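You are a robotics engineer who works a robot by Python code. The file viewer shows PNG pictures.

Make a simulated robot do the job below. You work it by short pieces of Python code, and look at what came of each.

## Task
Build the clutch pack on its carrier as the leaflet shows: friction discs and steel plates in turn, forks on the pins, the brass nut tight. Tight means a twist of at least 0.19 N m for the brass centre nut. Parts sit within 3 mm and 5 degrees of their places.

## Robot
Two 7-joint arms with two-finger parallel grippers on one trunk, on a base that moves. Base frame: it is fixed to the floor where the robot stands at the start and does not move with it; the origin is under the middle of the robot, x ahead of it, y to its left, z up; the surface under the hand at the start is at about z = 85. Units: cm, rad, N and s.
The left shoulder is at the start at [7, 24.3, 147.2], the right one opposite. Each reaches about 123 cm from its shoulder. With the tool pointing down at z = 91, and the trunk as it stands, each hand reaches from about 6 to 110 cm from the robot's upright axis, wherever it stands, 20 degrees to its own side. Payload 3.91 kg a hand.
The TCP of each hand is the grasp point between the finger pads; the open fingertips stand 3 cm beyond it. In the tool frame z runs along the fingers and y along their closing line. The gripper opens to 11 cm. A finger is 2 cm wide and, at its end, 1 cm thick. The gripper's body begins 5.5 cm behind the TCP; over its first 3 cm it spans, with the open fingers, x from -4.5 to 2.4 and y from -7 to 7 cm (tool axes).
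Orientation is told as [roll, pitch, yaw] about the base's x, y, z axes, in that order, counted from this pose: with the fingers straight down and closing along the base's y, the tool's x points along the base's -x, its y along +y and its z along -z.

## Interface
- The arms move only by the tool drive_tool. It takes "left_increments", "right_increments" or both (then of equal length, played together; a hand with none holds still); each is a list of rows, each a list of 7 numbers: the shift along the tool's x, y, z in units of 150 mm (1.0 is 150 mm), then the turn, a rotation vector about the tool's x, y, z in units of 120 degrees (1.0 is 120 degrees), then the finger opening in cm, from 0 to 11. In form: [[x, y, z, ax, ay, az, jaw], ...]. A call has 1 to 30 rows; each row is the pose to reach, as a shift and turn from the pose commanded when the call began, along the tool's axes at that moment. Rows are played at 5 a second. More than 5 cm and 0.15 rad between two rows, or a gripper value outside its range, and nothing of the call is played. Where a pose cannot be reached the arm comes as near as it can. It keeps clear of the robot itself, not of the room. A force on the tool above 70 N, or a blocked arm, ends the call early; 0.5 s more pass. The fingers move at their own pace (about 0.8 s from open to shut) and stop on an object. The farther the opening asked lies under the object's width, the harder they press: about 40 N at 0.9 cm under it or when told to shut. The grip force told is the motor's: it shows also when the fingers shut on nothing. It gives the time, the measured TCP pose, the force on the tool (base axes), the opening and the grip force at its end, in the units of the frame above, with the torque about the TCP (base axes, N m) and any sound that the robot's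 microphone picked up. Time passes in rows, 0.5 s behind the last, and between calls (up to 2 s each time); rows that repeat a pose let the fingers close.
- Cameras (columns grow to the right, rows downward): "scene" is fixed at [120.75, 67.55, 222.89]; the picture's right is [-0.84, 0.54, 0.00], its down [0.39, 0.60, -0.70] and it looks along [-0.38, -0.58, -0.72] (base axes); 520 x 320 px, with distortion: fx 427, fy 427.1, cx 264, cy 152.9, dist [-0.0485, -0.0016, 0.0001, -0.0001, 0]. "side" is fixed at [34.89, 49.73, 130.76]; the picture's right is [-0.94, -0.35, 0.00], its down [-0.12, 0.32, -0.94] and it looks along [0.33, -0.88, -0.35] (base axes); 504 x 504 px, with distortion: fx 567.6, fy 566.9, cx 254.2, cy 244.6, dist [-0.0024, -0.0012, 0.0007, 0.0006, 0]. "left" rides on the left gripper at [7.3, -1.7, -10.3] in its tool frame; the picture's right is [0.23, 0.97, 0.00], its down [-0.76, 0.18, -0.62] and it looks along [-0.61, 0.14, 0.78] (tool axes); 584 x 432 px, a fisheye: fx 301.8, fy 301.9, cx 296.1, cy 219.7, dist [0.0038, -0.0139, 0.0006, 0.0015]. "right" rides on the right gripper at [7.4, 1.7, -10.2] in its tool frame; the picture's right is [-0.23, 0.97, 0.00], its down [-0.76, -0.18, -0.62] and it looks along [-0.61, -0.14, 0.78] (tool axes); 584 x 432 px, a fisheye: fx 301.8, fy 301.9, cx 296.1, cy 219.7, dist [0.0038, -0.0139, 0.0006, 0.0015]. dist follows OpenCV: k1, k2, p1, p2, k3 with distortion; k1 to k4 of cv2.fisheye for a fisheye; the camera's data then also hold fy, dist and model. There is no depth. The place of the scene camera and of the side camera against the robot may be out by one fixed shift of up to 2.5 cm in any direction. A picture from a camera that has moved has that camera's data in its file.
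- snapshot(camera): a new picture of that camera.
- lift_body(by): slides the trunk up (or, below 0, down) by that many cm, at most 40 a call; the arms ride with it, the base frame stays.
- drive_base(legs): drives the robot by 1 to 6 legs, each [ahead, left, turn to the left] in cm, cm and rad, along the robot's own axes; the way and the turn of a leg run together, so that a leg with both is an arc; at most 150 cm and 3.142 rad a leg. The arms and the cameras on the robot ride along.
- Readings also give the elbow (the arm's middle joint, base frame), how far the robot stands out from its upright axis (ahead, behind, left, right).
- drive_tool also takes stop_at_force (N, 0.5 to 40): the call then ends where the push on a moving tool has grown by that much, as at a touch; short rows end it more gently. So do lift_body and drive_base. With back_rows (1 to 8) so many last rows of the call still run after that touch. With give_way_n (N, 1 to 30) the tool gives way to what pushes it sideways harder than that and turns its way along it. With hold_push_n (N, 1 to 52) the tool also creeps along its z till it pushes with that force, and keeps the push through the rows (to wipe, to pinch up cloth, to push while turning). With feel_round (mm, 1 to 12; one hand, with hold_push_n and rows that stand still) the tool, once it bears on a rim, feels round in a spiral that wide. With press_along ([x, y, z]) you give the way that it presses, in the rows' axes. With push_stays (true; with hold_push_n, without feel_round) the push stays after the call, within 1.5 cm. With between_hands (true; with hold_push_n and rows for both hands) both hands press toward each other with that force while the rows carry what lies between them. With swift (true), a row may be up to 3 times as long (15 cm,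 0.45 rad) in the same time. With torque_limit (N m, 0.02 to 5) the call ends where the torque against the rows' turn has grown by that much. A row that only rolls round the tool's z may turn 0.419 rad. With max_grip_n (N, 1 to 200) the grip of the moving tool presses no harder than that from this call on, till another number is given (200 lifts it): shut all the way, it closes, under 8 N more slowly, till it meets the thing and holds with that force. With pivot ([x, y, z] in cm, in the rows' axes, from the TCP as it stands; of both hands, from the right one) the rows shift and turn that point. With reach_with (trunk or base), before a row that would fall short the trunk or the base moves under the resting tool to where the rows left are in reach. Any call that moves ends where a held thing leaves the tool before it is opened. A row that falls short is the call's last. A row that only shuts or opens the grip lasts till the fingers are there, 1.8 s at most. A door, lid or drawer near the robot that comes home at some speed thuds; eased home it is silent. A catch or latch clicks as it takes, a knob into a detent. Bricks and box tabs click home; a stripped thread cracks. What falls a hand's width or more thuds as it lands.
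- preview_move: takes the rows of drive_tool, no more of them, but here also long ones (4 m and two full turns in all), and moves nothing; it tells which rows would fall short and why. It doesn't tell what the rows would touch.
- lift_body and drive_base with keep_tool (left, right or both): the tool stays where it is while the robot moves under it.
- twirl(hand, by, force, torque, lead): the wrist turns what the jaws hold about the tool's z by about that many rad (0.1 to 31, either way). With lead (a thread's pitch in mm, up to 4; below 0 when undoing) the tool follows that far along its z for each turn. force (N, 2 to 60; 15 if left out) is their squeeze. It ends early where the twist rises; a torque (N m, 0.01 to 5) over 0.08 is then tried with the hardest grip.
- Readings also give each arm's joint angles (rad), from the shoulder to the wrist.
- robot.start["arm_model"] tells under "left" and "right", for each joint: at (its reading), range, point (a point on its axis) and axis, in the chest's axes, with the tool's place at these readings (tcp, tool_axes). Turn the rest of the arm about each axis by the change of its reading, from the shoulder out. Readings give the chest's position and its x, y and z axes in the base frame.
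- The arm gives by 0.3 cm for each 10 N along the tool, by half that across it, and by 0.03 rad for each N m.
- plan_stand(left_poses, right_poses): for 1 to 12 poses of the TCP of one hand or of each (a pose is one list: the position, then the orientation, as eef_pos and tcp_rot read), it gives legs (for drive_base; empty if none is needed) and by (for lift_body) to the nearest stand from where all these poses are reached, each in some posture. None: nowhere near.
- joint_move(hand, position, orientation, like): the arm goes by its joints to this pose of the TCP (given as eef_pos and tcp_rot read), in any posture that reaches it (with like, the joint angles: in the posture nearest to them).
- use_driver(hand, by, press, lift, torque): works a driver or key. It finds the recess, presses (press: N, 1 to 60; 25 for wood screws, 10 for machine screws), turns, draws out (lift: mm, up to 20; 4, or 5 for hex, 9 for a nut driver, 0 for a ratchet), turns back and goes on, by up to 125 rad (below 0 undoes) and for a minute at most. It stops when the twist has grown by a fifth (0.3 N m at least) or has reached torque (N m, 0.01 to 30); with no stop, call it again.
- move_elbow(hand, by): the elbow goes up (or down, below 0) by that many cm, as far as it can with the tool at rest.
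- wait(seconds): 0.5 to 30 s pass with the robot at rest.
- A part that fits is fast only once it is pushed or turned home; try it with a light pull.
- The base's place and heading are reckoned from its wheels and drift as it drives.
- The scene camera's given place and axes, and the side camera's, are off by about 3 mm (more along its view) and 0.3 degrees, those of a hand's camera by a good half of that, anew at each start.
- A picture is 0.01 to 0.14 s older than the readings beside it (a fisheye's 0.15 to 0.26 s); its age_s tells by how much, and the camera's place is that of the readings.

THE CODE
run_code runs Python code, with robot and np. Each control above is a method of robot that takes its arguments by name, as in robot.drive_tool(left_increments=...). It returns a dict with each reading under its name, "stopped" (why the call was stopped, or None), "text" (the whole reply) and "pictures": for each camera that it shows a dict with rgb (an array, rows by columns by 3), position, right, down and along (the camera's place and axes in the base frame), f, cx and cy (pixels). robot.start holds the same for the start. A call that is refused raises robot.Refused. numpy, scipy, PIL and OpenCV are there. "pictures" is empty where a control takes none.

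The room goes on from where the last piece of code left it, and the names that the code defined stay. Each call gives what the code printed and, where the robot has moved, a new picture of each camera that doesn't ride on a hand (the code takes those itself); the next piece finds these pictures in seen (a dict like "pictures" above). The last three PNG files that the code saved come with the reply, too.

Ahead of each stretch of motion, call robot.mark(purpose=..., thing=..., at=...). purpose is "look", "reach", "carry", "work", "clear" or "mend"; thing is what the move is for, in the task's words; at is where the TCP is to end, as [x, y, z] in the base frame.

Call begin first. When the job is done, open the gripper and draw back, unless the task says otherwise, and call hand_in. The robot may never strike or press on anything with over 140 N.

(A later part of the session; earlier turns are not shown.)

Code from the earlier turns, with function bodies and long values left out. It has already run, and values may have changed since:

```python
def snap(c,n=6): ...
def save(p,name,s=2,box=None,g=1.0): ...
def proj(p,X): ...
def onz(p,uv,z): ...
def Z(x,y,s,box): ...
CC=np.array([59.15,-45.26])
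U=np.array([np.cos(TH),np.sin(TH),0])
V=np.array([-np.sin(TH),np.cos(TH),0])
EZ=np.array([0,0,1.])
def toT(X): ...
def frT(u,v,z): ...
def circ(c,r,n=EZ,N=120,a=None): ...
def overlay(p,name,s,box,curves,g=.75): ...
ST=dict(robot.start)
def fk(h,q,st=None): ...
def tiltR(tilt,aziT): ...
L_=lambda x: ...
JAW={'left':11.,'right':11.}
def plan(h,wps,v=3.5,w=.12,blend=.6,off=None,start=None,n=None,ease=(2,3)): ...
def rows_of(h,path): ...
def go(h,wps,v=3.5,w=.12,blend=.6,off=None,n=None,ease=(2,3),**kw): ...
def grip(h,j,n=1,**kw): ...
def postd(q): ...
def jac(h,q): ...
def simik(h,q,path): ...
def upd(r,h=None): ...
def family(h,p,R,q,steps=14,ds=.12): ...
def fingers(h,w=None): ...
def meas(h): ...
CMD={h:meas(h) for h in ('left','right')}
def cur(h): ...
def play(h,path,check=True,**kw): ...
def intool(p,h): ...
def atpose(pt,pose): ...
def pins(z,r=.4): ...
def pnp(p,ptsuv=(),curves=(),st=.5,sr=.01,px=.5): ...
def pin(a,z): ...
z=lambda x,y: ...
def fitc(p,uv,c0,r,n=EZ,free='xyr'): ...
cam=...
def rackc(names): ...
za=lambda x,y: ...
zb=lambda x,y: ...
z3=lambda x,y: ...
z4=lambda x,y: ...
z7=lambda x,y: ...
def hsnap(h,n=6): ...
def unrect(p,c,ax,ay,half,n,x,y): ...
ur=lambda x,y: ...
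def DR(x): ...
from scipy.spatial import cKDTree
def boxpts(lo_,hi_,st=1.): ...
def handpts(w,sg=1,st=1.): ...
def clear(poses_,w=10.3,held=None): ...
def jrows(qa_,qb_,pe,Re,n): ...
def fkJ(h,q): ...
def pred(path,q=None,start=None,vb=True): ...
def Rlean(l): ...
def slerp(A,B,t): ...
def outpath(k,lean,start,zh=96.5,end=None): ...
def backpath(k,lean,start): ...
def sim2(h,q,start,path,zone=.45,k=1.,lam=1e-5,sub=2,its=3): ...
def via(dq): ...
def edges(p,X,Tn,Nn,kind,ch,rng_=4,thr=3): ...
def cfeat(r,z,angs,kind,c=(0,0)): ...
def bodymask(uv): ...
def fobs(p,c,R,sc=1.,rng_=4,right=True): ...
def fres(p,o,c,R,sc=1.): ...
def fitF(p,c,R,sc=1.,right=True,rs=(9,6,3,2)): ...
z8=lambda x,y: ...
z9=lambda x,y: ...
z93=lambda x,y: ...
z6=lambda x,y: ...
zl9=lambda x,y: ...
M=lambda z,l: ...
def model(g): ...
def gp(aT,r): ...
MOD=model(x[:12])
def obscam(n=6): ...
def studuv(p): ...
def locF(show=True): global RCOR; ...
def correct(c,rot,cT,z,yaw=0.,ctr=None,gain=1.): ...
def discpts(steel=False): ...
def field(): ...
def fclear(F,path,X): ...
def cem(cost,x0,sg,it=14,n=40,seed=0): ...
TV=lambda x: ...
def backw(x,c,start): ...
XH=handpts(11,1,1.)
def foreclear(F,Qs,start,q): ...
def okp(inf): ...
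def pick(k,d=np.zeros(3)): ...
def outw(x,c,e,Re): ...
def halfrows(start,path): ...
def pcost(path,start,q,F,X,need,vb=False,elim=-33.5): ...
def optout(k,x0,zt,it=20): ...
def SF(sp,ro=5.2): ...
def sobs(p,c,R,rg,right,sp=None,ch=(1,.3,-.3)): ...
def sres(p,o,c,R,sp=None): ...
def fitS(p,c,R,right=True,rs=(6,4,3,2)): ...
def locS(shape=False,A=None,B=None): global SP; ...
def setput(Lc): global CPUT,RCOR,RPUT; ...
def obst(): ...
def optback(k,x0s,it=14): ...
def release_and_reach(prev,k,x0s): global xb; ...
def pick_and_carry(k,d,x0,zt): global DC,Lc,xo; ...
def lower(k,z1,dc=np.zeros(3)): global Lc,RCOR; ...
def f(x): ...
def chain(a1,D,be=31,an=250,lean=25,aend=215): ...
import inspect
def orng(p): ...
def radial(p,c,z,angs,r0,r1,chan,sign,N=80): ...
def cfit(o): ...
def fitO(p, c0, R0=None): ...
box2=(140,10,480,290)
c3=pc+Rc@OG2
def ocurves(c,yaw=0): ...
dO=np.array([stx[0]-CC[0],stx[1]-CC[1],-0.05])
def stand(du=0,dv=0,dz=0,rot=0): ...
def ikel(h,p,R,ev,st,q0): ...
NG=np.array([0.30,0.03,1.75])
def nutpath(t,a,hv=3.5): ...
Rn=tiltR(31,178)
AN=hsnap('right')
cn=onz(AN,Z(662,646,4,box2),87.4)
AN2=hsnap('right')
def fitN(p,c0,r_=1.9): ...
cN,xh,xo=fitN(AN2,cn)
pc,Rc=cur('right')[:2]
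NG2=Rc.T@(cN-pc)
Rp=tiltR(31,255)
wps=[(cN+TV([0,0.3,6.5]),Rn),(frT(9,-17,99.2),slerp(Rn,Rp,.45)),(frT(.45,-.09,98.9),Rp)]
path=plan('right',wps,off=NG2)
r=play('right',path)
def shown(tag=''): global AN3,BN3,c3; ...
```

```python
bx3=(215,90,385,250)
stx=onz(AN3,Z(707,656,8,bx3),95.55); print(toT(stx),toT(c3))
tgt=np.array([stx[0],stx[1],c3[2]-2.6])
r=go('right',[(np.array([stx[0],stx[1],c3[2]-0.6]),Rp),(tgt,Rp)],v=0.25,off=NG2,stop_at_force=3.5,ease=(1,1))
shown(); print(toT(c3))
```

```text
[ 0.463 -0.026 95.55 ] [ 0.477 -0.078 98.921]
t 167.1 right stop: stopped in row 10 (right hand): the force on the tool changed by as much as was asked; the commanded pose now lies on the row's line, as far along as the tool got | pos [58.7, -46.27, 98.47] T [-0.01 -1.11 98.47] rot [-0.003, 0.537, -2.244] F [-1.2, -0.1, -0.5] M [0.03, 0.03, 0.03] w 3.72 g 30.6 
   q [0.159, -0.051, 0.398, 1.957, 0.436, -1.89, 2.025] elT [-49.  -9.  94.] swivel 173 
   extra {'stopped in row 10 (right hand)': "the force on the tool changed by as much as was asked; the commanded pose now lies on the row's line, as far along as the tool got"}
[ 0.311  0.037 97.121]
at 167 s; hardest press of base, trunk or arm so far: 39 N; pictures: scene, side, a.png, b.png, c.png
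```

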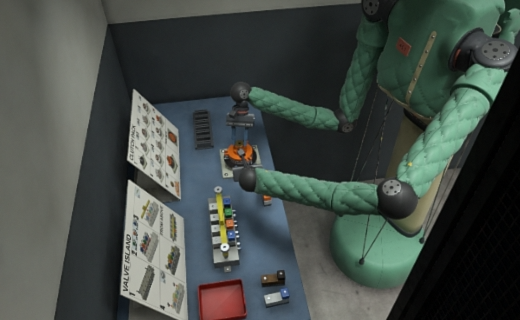

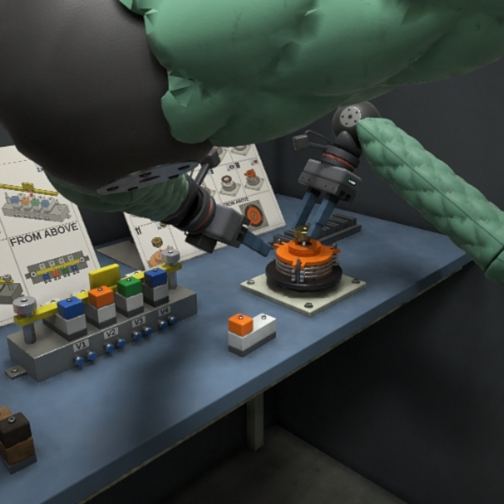

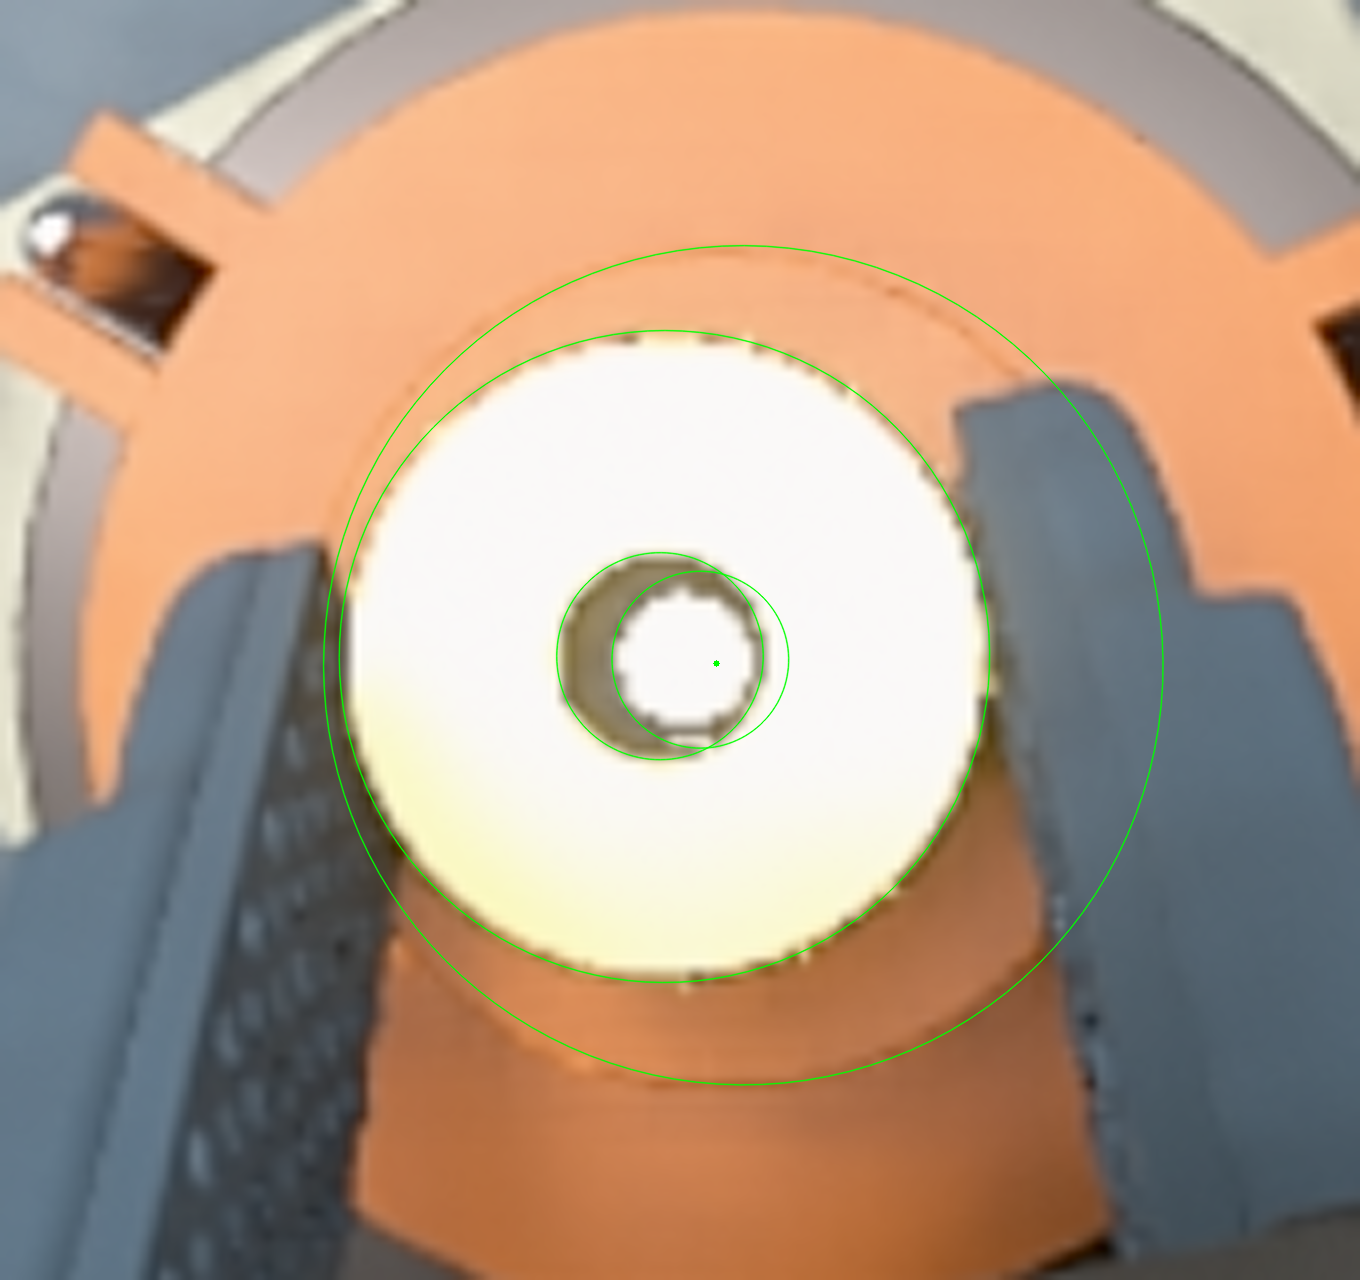

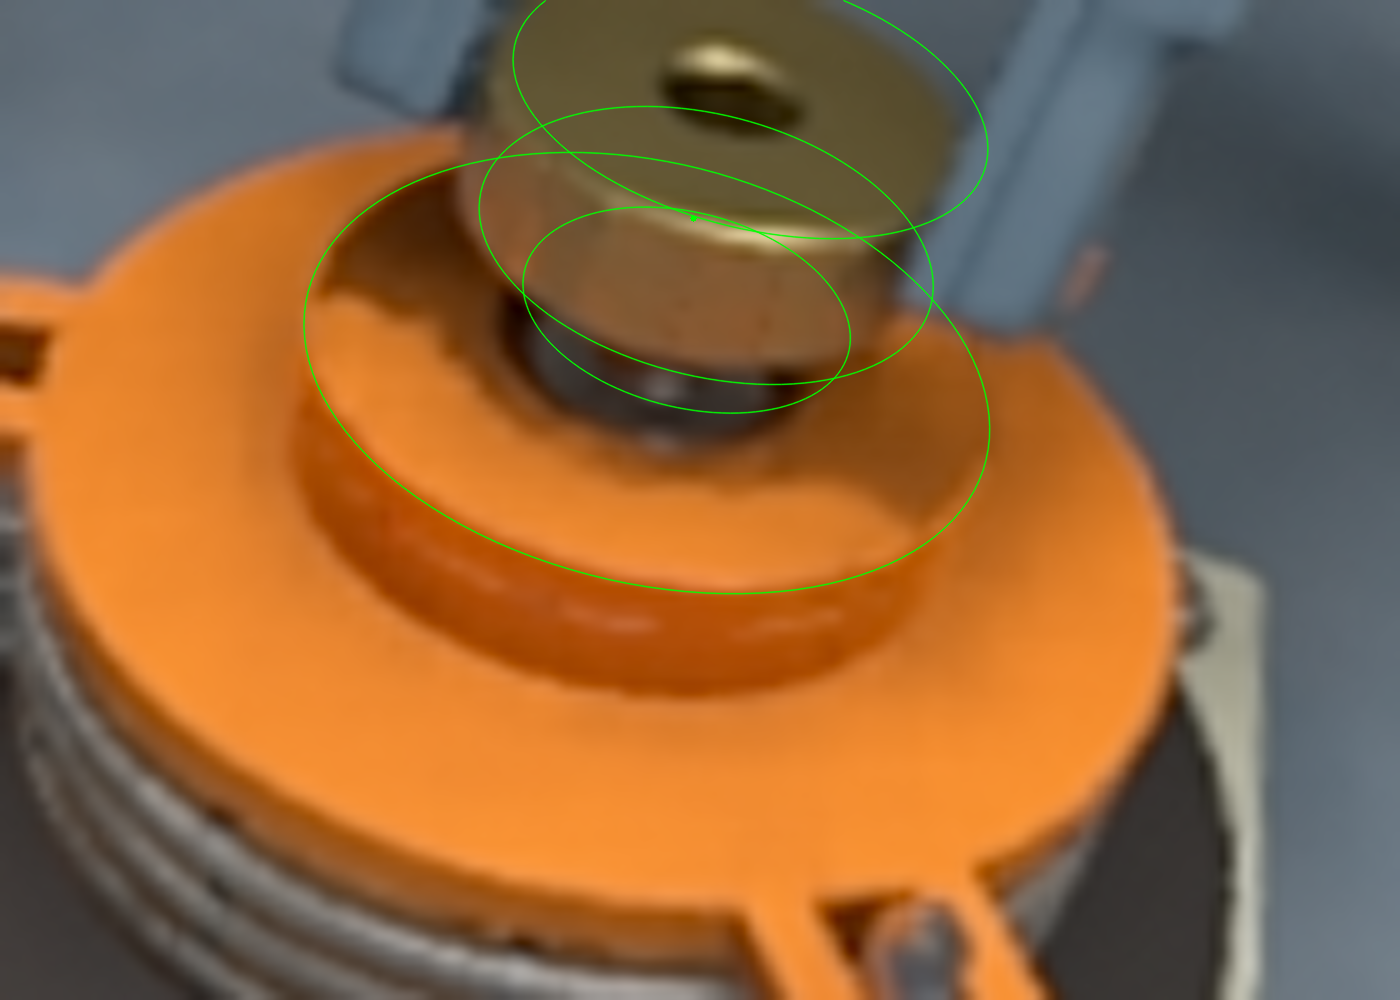

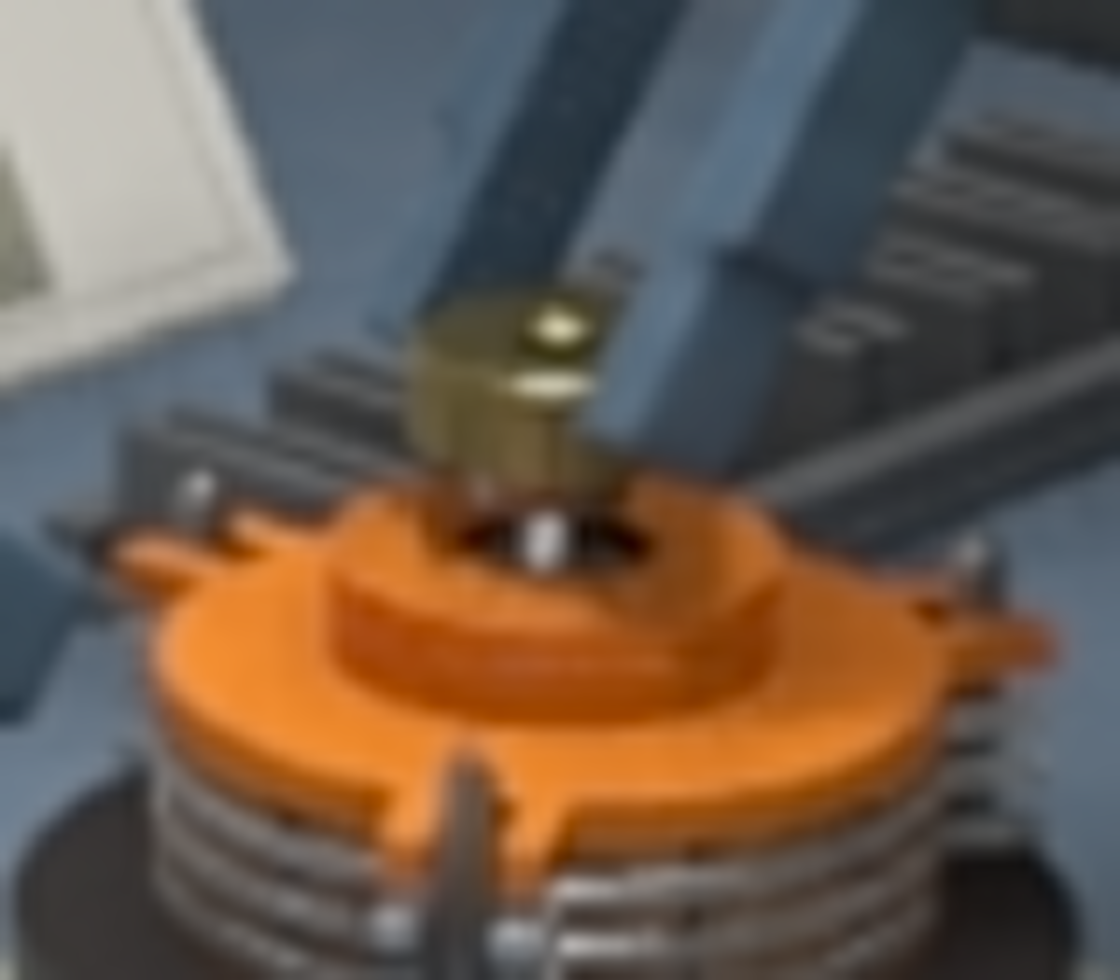

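```python
pc,Rc=cur('right')[:2]
axd=Rc.T@(-EZ)
angs=np.radians(55)*np.array([.06,.18,.33,.48,.63,.78,.9,.97,1.0])
rows=[[0,0,0]+L_(axd*a/np.radians(120))+[3.0] for a in angs]
rows=[[0.,0.,0.]+[float(x) for x in axd*a/np.radians(120)]+[3.0] for a in angs]
p2=plan('right',[(c3,tiltR(31,200))],off=NG2)
print(robot.preview_move(right_increments=rows_of('right',p2))['text'][:200])
robot.mark(purpose='work',thing='brass nut',at=L_(p2[-1][0]))
r=robot.drive_tool(right_increments=rows,pivot=[float(x) for x in NG2],hold_push_n=4,press_along=[float(x) for x in axd],torque_limit=0.3)
upd(r,'right'); CMD['right']=meas('right')
print(r['text'][-400:])
shown(); print(toT(c3))
```

```text
every row is in reach
t 169.4 right stop: stopped in row 9 (right hand): the arm was blocked (arm near the robot's body); the commanded pose is now the measured one | pos [58.33, -45.42, 98.41] T [-0.69 -0.47 98.41] rot [-0.002, 0.538, -3.137] F [-1.1, -0.5, -2.0] M [-0.02, -0.02, -0.04] w 3.72 g 29.9 
   q [0.063, -0.161, 0.309, 2.08, 0.01, -1.573, 2.791] elT [-55.  -6.  94.] swivel 168 
   extra {'stopped in row 9 (right hand)': "the arm was blocked (arm near the robot's body); the commanded pose is now the measured one"}
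 2.3]
robot x, y, heading: [-8.19, -11.28, -0.004]
stands out: [86.8, 27.0, 46.1, 39.3]
chest position: [-6.77, -11.73, 147.24]
chest axes: [[1.0, -0.0018, -0.0086], [0.0018, 1.0, 0.0003], [0.0086, -0.0003, 1.0]]
hardest press of base, trunk or arm so far: 39 N
stops so far: 2
stopped in row 9 (right hand): the arm was blocked (arm near the robot's body); the commanded pose is now the measured one
[ 0.405 -0.009 97.062]
at 169 s; hardest press of base, trunk or arm so far: 39 N; pictures: scene, side, a.png, b.png, c.png
```

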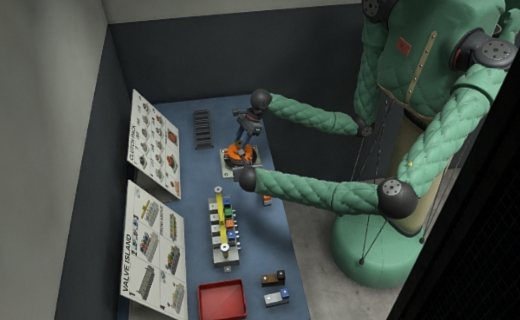

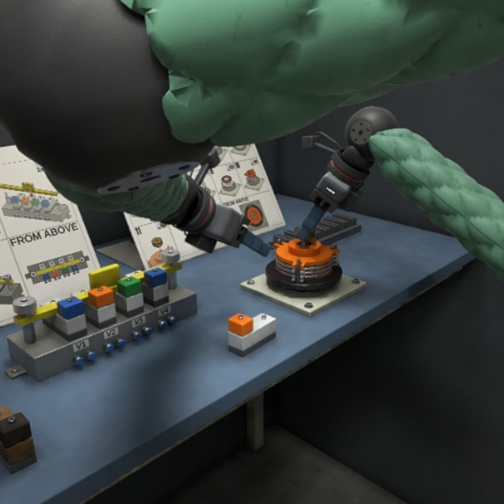

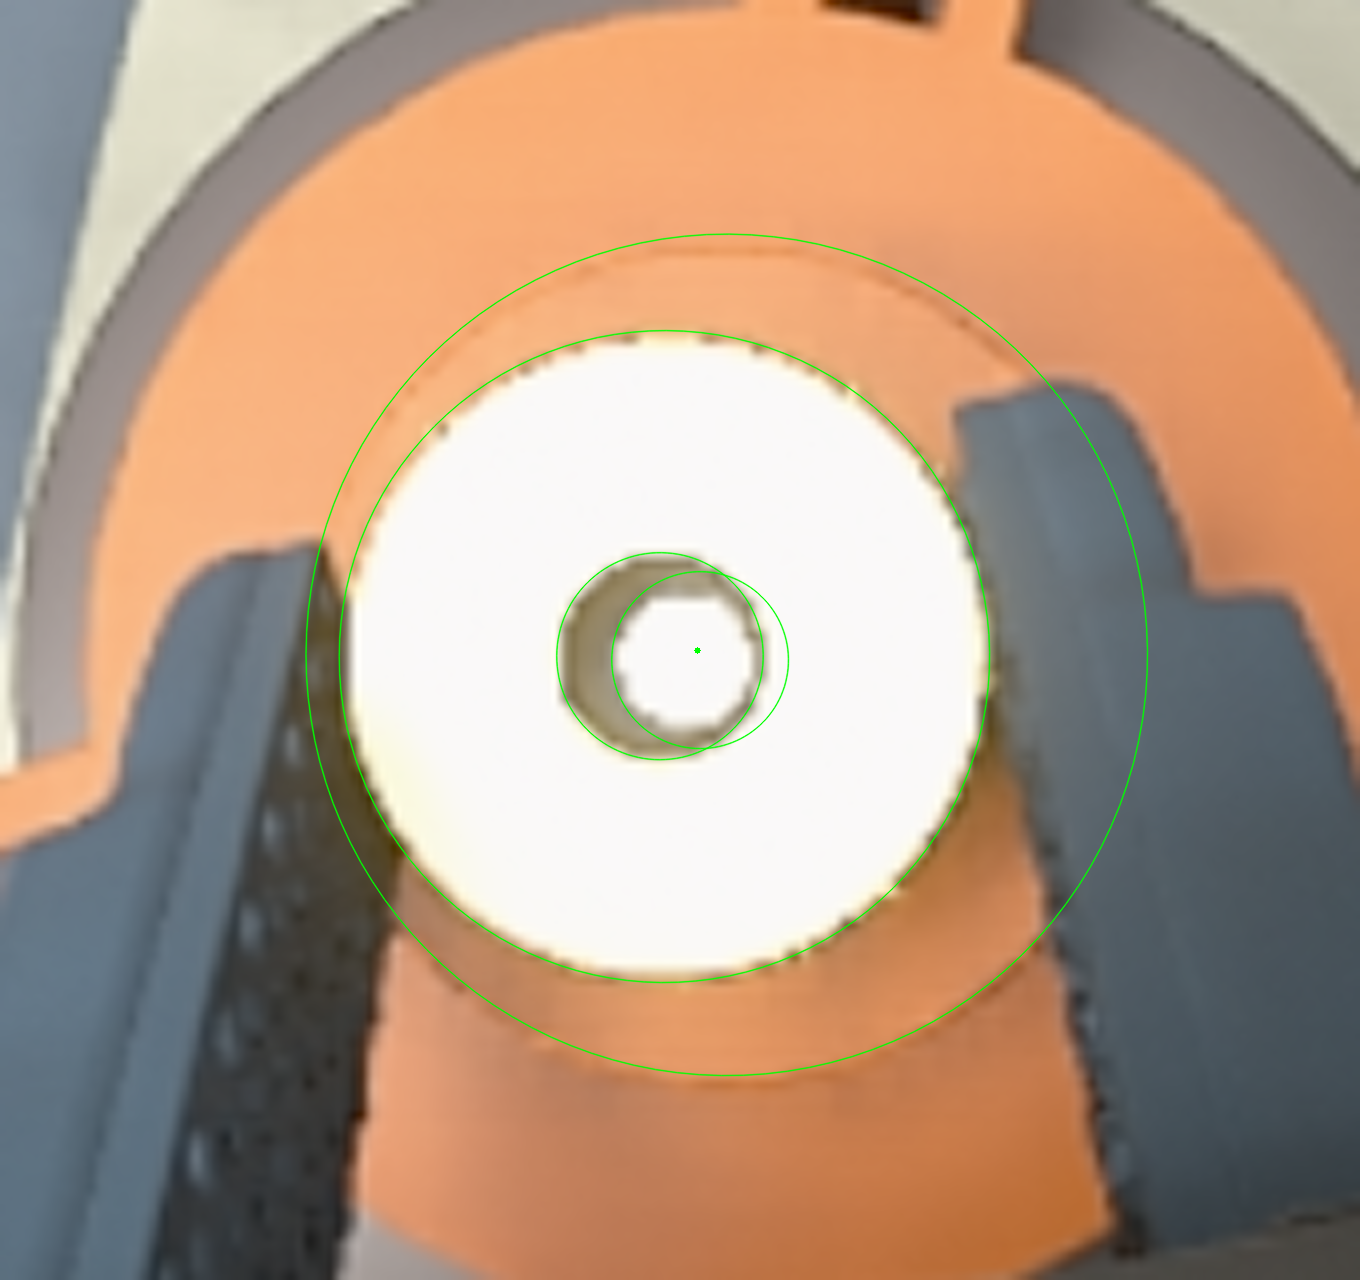

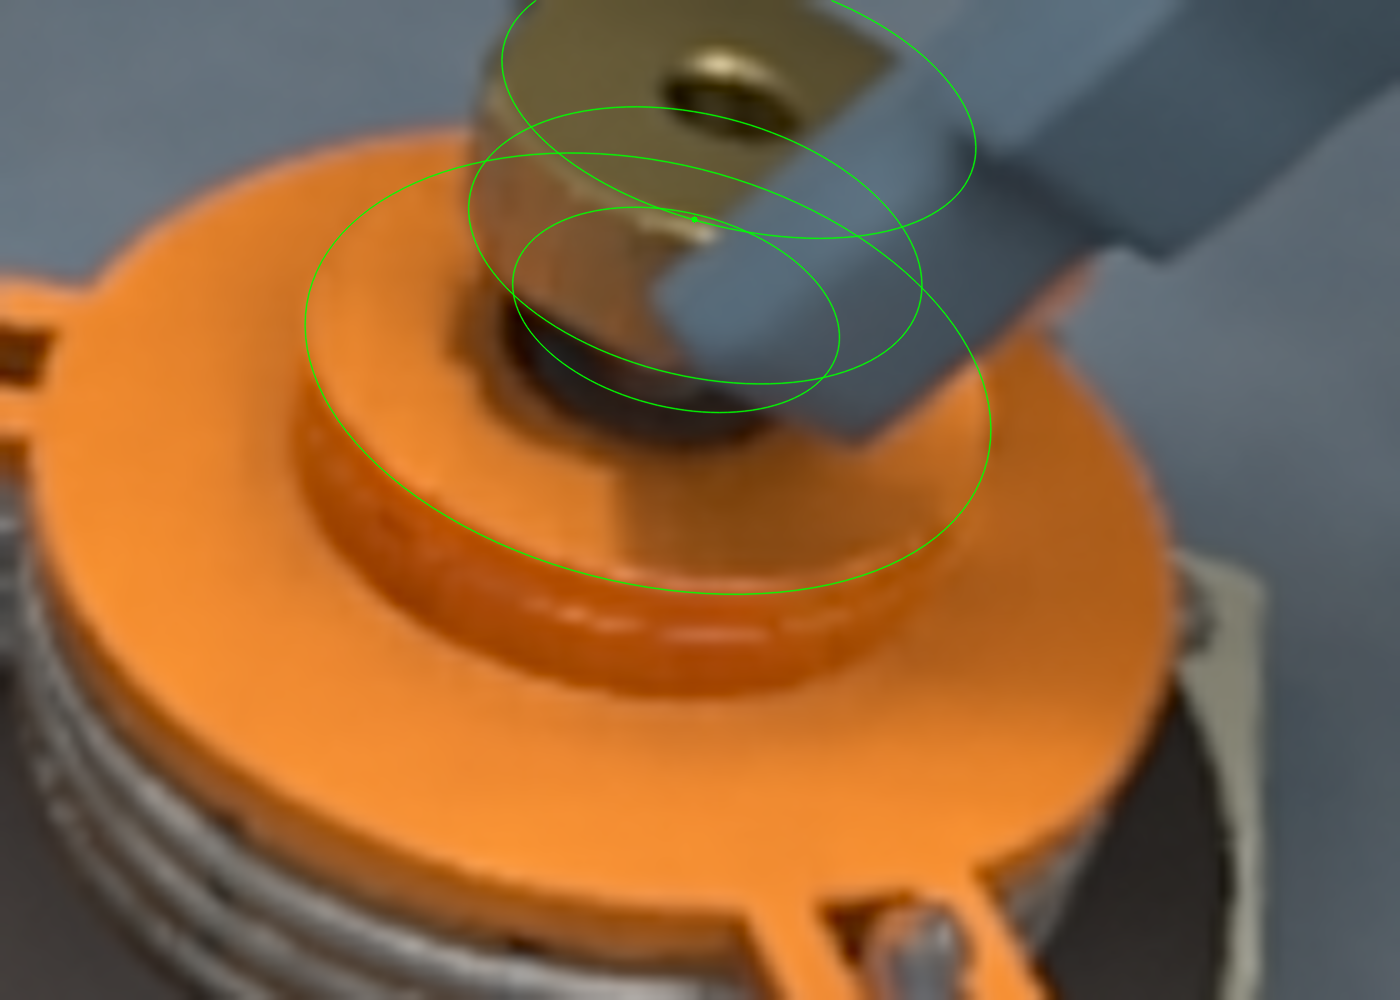

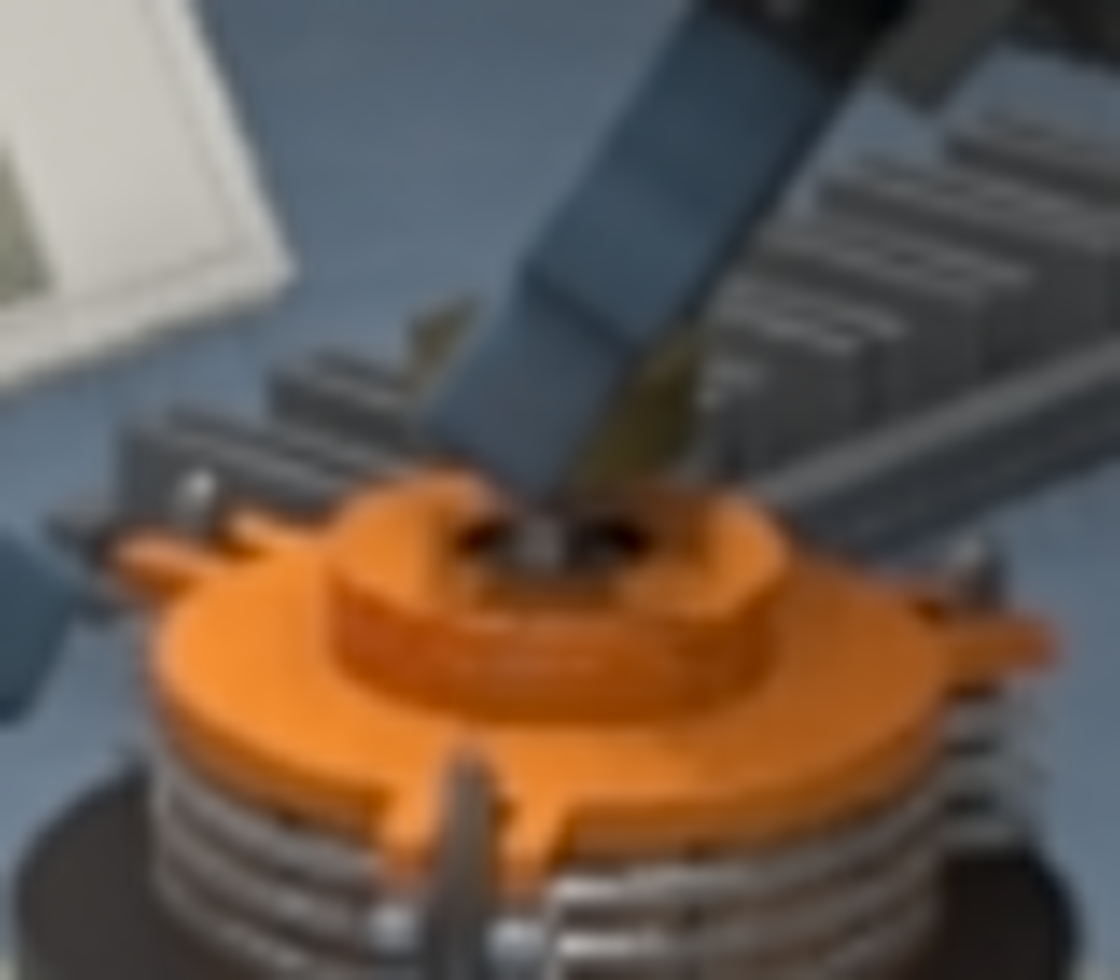

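```python
pc,Rc=cur('right')[:2]
up=Rc.T@EZ
rows=[[float(x) for x in up*d/15]+[0.,0.,0.,3.0] for d in (.07,.14,.21,.25)]
robot.mark(purpose='work',thing='brass nut',at=L_(pc+.2*EZ))
r=robot.drive_tool(right_increments=rows,stop_at_force=4)
upd(r,'right'); CMD['right']=meas('right') if r['stopped'] else (pc+.25*EZ,Rc)
shown(); print(toT(c3))
```

```text
t 170.8 right stop: stopped in row 4 (right hand): the force on the tool changed by as much as was asked; the commanded pose now lies on the row's line, as far along as the tool got | pos [58.33, -45.42, 98.41] T [-0.69 -0.47 98.41] rot [-0.002, 0.538, -3.137] F [-2.1, -0.1, -3.3] M [0.02, 0.03, -0.02] w 3.72 g 29.8 
   q [0.063, -0.161, 0.309, 2.08, 0.01, -1.573, 2.789] elT [-56.  -6.  94.] swivel 168 
   extra {'stopped in row 4 (right hand)': "the force on the tool changed by as much as was asked; the commanded pose now lies on the row's line, as far along as the tool got"}
[ 0.405 -0.009 97.062]
at 171 s; hardest press of base, trunk or arm so far: 39 N; pictures: scene, side, a.png, b.png, c.png
```

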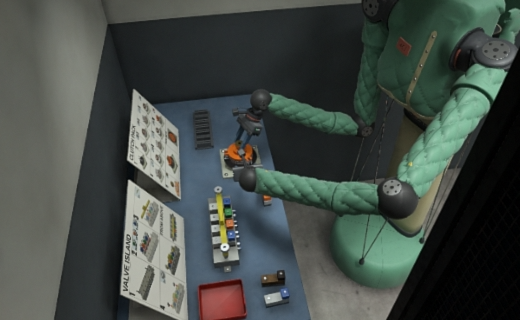

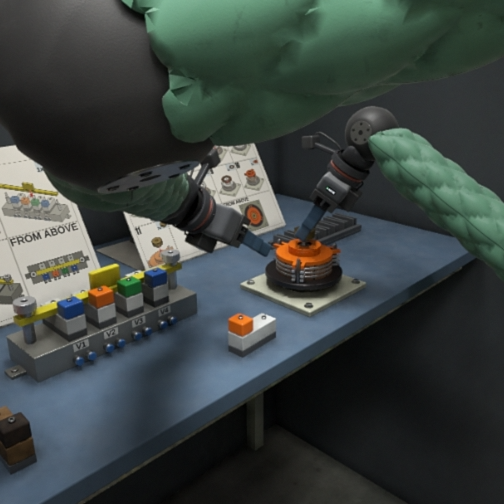

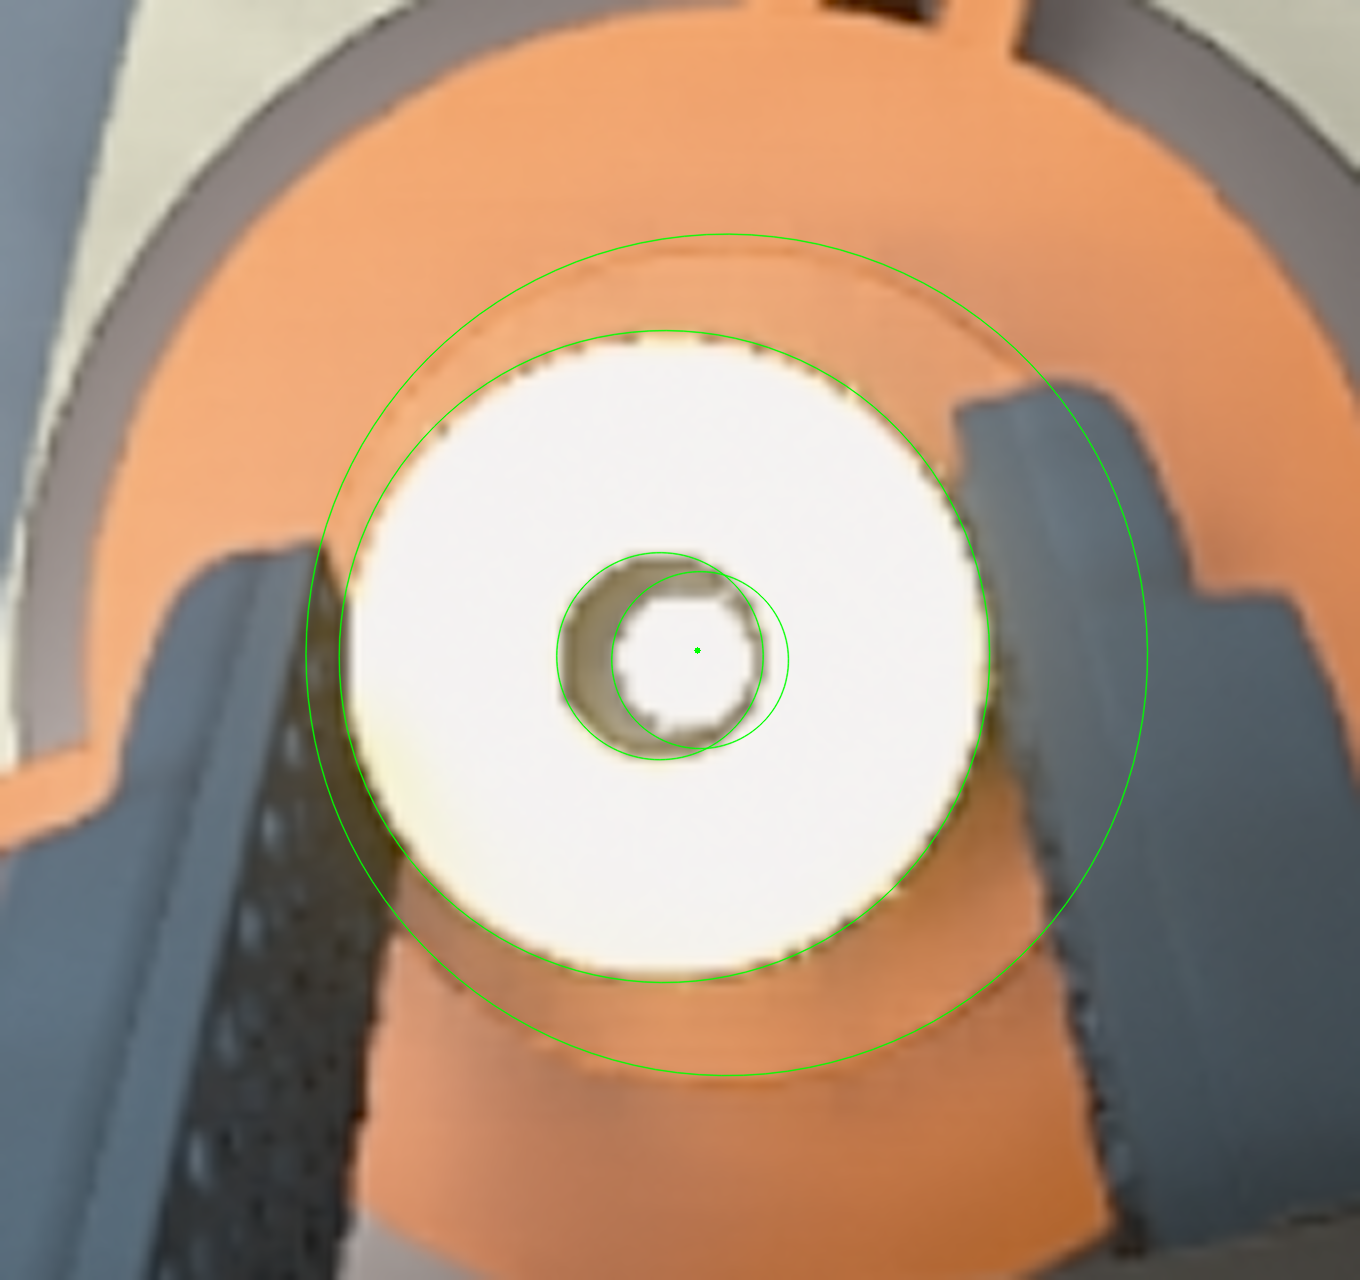

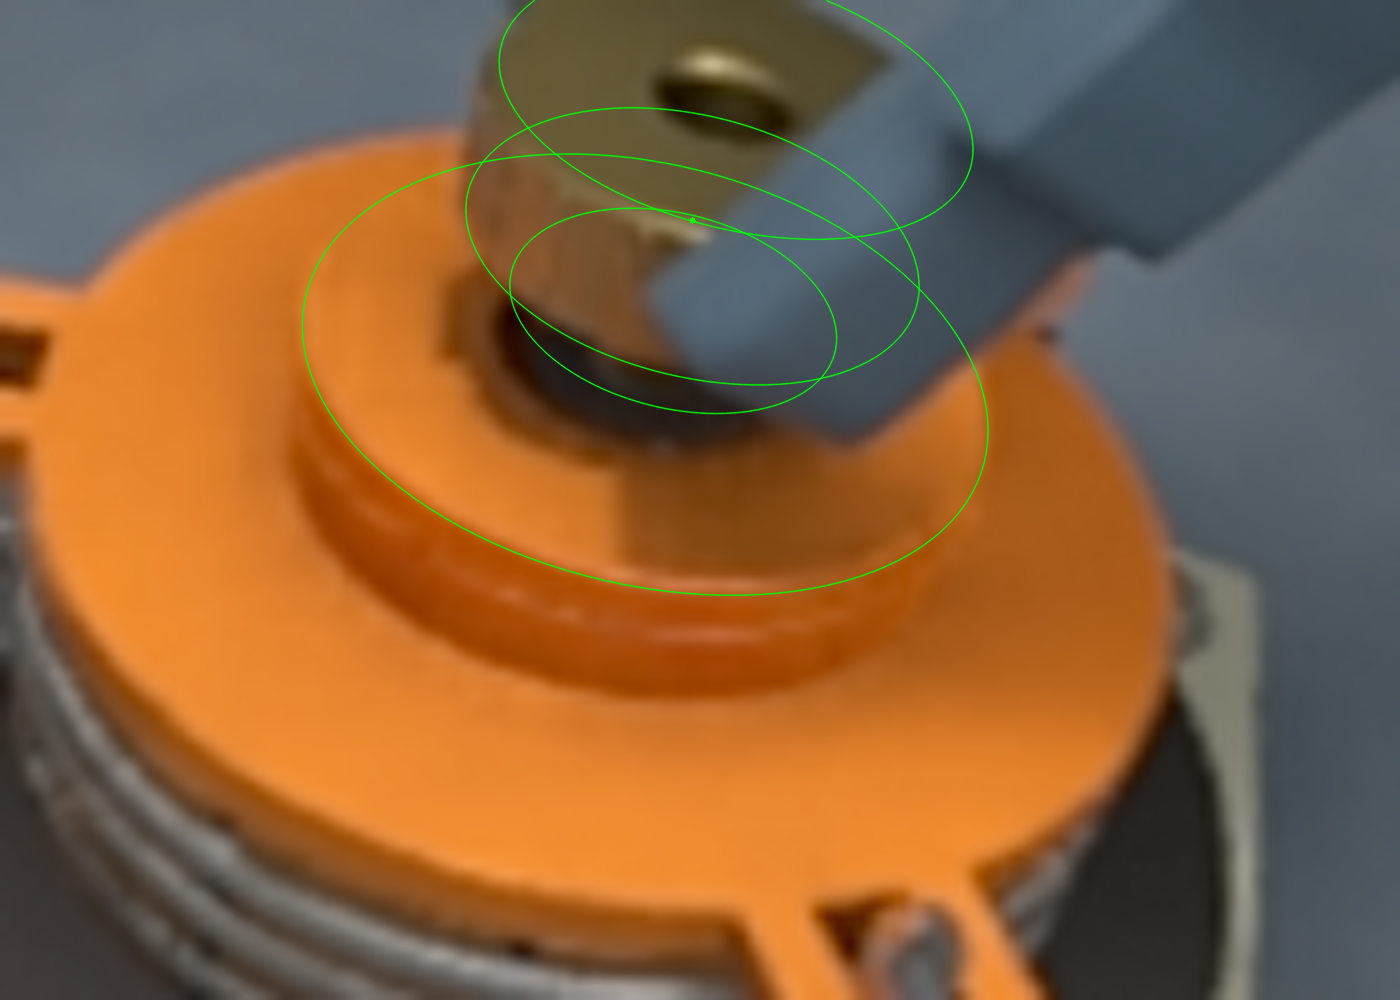

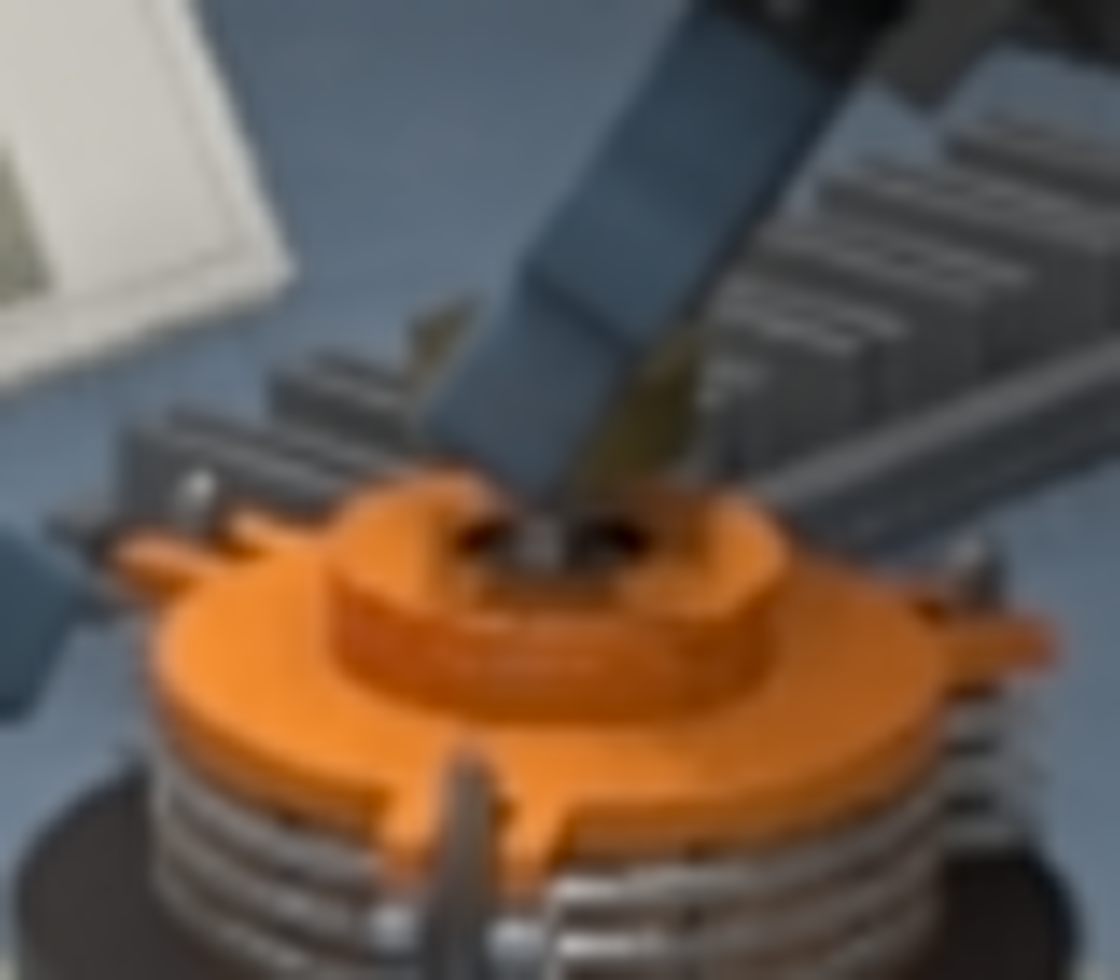

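```python
pc,Rc=cur('right')[:2]
pl0,Rl0=cur('left')[:2]
XL=XH*np.array([1,-1,1])
Rpark=tiltR(42,212); ppark=frT(-5,-21,95)
jw=JAW['right']; JAW['right']=5.4
pr=plan('right',[(pc+TV([-0.6,-0.2,3.0]),Rc,5.6),(frT(-3.5,-11,100.5),slerp(Rc,Rpark,.5),5.8),(ppark,Rpark,6.0)],n=15)
JAW['right']=jw
RLv=tiltR(1e-3,90)
BL=hsnap('left')
nutL=onz(BL,Z(724,96,10,(240,0,380,100)),97.1); print('nut in left frame',toT(nutL), toT(onz(BN3,Z(724,96,10,(240,0,380,100)),97.1)))
plp=plan('left',[(frT(0,8,103),slerp(Rl0,RLv,.5),6.0),(frT(0,0,102.3),RLv,5.6)],n=13)
plp=[(pl0,Rl0,JAW['left'])]*2+list(plp)
print(len(pr),len(plp))
for a,b in zip(pr,plp):
    A_=a[0]+XH@a[1].T; B_=b[0]+XL@b[1].T
    print(toT(a[0]),toT(b[0]),round(cKDTree(A_).query(B_)[0].min(),1))
pred(pr)
ql=np.array(ST['left_joint angles'])
Qs=sim2('left',ql,(pl0,Rl0),plp)
for q in np.array(Qs)[::2]: print(np.round(q,2),np.round(toT(fk('left',q)[2][3])),round(postd(q),1))
cam=atpose(AN3['tool'],ppark,Rpark) if 'tool' in AN3 else None
print(proj(cam,frT(0,0,95)), toT(cam['position']))
A_=ppark+XH@Rpark.T; print('min radius',np.hypot(*(A_[:,:2]-CC[:2]).T).min(), ((A_-np.r_[CC[:2],0])@V).min(), A_[:,2].min())
print(robot.preview_move(right_increments=rows_of('right',pr),left_increments=rows_of('left',plp))['text'][:400])
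```

```text
nut in left frame [ 0.592  0.044 97.1  ] [ 0.045  0.116 97.1  ]
15 15
[-0.822 -0.609 98.959] [-0.053 16.993 99.533] 8.4
[-1.088 -0.977 99.944] [-0.053 16.993 99.533] 8.6
[ -1.495  -2.014 100.855] [-0.05  16.422 99.753] 8.9
[ -1.911  -3.64  101.075] [ -0.043  15.28  100.193] 9.2
[ -2.33   -5.54  100.974] [ -0.033  13.567 100.854] 9.3
[ -2.747  -7.493 100.794] [ -0.023  11.854 101.514] 9.6
[ -3.149  -9.43  100.528] [ -0.013  10.145 102.158] 10.0
[ -3.506 -11.308 100.042] [ -0.005   8.468 102.667] 10.5
[ -3.809 -13.112  99.281] [ -0.001   6.872 102.84 ] 11.0
[ -4.08  -14.874  98.363] [ -0.      5.334 102.763] 11.6
[ -4.344 -16.625  97.406] [ -0.      3.81  102.633] 12.2
[ -4.606 -18.375  96.444] [ -0.      2.286 102.5  ] 12.7
[ -4.803 -19.688  95.722] [ -0.      1.143 102.4  ] 12.4
[ -4.934 -20.563  95.241] [  0.      0.381 102.333] 12.2
[ -5. -21.  95.] [ -0.   -0.  102.3] 12.1
  elbow v [ -5.  -5.  -5.  -6.  -8.  -9. -11. -12. -14. -15. -17. -18. -20. -20. -21.] margin 0.22 q2min -0.17 end [-0.17  0.02  0.61  2.11  0.58 -1.38  2.49]
[ 1.24  0.31 -1.77  1.37 -0.83  0.78 -1.43] [-38.  61. 130.] 9.9
[ 1.26  0.3  -1.8   1.38 -0.85  0.76 -1.4 ] [-37.  60. 131.] 10.3
[ 1.38  0.23 -1.92  1.42 -0.94  0.7  -1.21] [-34.  58. 136.] 13.3
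[ 1.51  0.12 -2.05  1.45 -1.04  0.67 -1.  ] [-30.  53. 143.] 19.2
[ 1.62 -0.01 -2.15  1.44 -1.11  0.69 -0.8 ] [-27.  47. 148.] 26.1
[ 1.66 -0.13 -2.2   1.41 -1.2   0.77 -0.64] [-26.  41. 150.] 32.2
[ 1.66 -0.22 -2.2   1.36 -1.29  0.91 -0.53] [-25.  36. 150.] 36.3
[ 1.63 -0.24 -2.16  1.33 -1.36  1.01 -0.49] [-25.  35. 148.] 37.2
Traceback (most recent call last):
  File "code107", line 21, in <module>
    cam=atpose(AN3['tool'],ppark,Rpark) if 'tool' in AN3 else None
        ~~~~~~^^^^^^^^^^^^^^^^^^^^^^^^^
TypeError: atpose() takes 2 positional arguments but 3 were given
at 171 s; hardest press of base, trunk or arm so far: 39 N; pictures: none, as the robot has not moved
```

```python
for aE in (90,70,50):
    RLv=tiltR(1e-3,aE)
    plp=plan('left',[(frT(0.3,8,103),slerp(Rl0,RLv,.5),6.0),(frT(0.52,0.03,102.0),RLv,5.6)],n=13)
    plp=[(pl0,Rl0,JAW['left'])]*2+list(plp)
    ext=list(plan('left',[(frT(.52,.03,98.6),RLv)],start=tuple(plp[-1][:2]),v=1.2))
    for k in range(3):
        ext+=[(frT(.52,.03,98.6),tiltR(1e-3,aE-d),4.) for d in (22,45,67,90,90,67,45,22,0,0)]
    Qs=np.array(sim2('left',ql,(pl0,Rl0),plp+ext))
    print(aE)
    for q in Qs[14::5]: print('  ',np.round(q,2),np.round(toT(fk('left',q)[2][3])),round(postd(q),1))
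    print(robot.preview_move(right_increments=rows_of('right',list(pr)+[pr[-1]]*15),left_increments=rows_of('left',(plp+ext)[:30]))['text'][:400])
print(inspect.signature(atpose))
cam=atpose(AN3['tool'],(ppark,Rpark))
print(proj(cam,frT(0,0,95)), toT(cam['position']))
A_=ppark+XH@Rpark.T; print('min radius',np.hypot(*(A_[:,:2]-CC[:2]).T).min(), ((A_-np.r_[CC[:2],0])@V).min(), A_[:,2].min())
```

```text
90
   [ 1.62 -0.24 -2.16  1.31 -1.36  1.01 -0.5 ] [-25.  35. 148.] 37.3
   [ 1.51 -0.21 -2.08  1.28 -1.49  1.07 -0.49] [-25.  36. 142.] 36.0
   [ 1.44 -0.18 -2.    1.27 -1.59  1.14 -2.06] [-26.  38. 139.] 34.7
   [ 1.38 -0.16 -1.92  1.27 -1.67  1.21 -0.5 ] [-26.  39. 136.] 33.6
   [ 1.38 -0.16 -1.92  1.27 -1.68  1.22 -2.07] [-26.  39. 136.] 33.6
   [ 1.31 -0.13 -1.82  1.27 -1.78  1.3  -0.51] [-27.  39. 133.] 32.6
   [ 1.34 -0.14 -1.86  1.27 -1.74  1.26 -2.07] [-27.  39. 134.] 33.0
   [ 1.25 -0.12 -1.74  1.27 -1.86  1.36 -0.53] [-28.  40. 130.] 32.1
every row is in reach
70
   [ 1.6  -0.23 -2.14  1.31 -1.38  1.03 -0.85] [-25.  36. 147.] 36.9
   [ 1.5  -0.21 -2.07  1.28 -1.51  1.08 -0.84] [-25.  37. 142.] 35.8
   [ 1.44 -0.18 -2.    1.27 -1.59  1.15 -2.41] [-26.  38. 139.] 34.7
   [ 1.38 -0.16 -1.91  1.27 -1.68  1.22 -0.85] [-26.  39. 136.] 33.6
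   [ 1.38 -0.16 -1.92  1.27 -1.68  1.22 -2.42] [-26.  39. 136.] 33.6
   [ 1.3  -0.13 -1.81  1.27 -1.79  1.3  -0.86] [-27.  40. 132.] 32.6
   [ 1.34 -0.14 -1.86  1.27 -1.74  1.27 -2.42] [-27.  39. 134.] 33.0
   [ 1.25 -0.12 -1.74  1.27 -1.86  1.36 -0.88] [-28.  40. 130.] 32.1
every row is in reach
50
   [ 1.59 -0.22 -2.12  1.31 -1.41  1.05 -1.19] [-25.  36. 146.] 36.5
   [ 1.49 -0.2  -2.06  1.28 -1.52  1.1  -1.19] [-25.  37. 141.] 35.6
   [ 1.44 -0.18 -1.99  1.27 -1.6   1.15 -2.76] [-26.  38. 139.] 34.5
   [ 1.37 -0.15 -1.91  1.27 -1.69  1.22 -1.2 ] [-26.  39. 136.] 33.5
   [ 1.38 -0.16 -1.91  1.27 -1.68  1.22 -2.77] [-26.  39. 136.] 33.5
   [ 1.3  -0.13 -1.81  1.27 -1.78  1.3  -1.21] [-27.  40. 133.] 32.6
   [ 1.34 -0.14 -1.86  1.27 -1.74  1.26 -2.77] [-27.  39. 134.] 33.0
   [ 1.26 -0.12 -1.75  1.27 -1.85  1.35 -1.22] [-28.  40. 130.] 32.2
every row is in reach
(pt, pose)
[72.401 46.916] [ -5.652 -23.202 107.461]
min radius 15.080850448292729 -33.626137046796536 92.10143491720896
at 171 s; hardest press of base, trunk or arm so far: 39 N; pictures: scene, side
```

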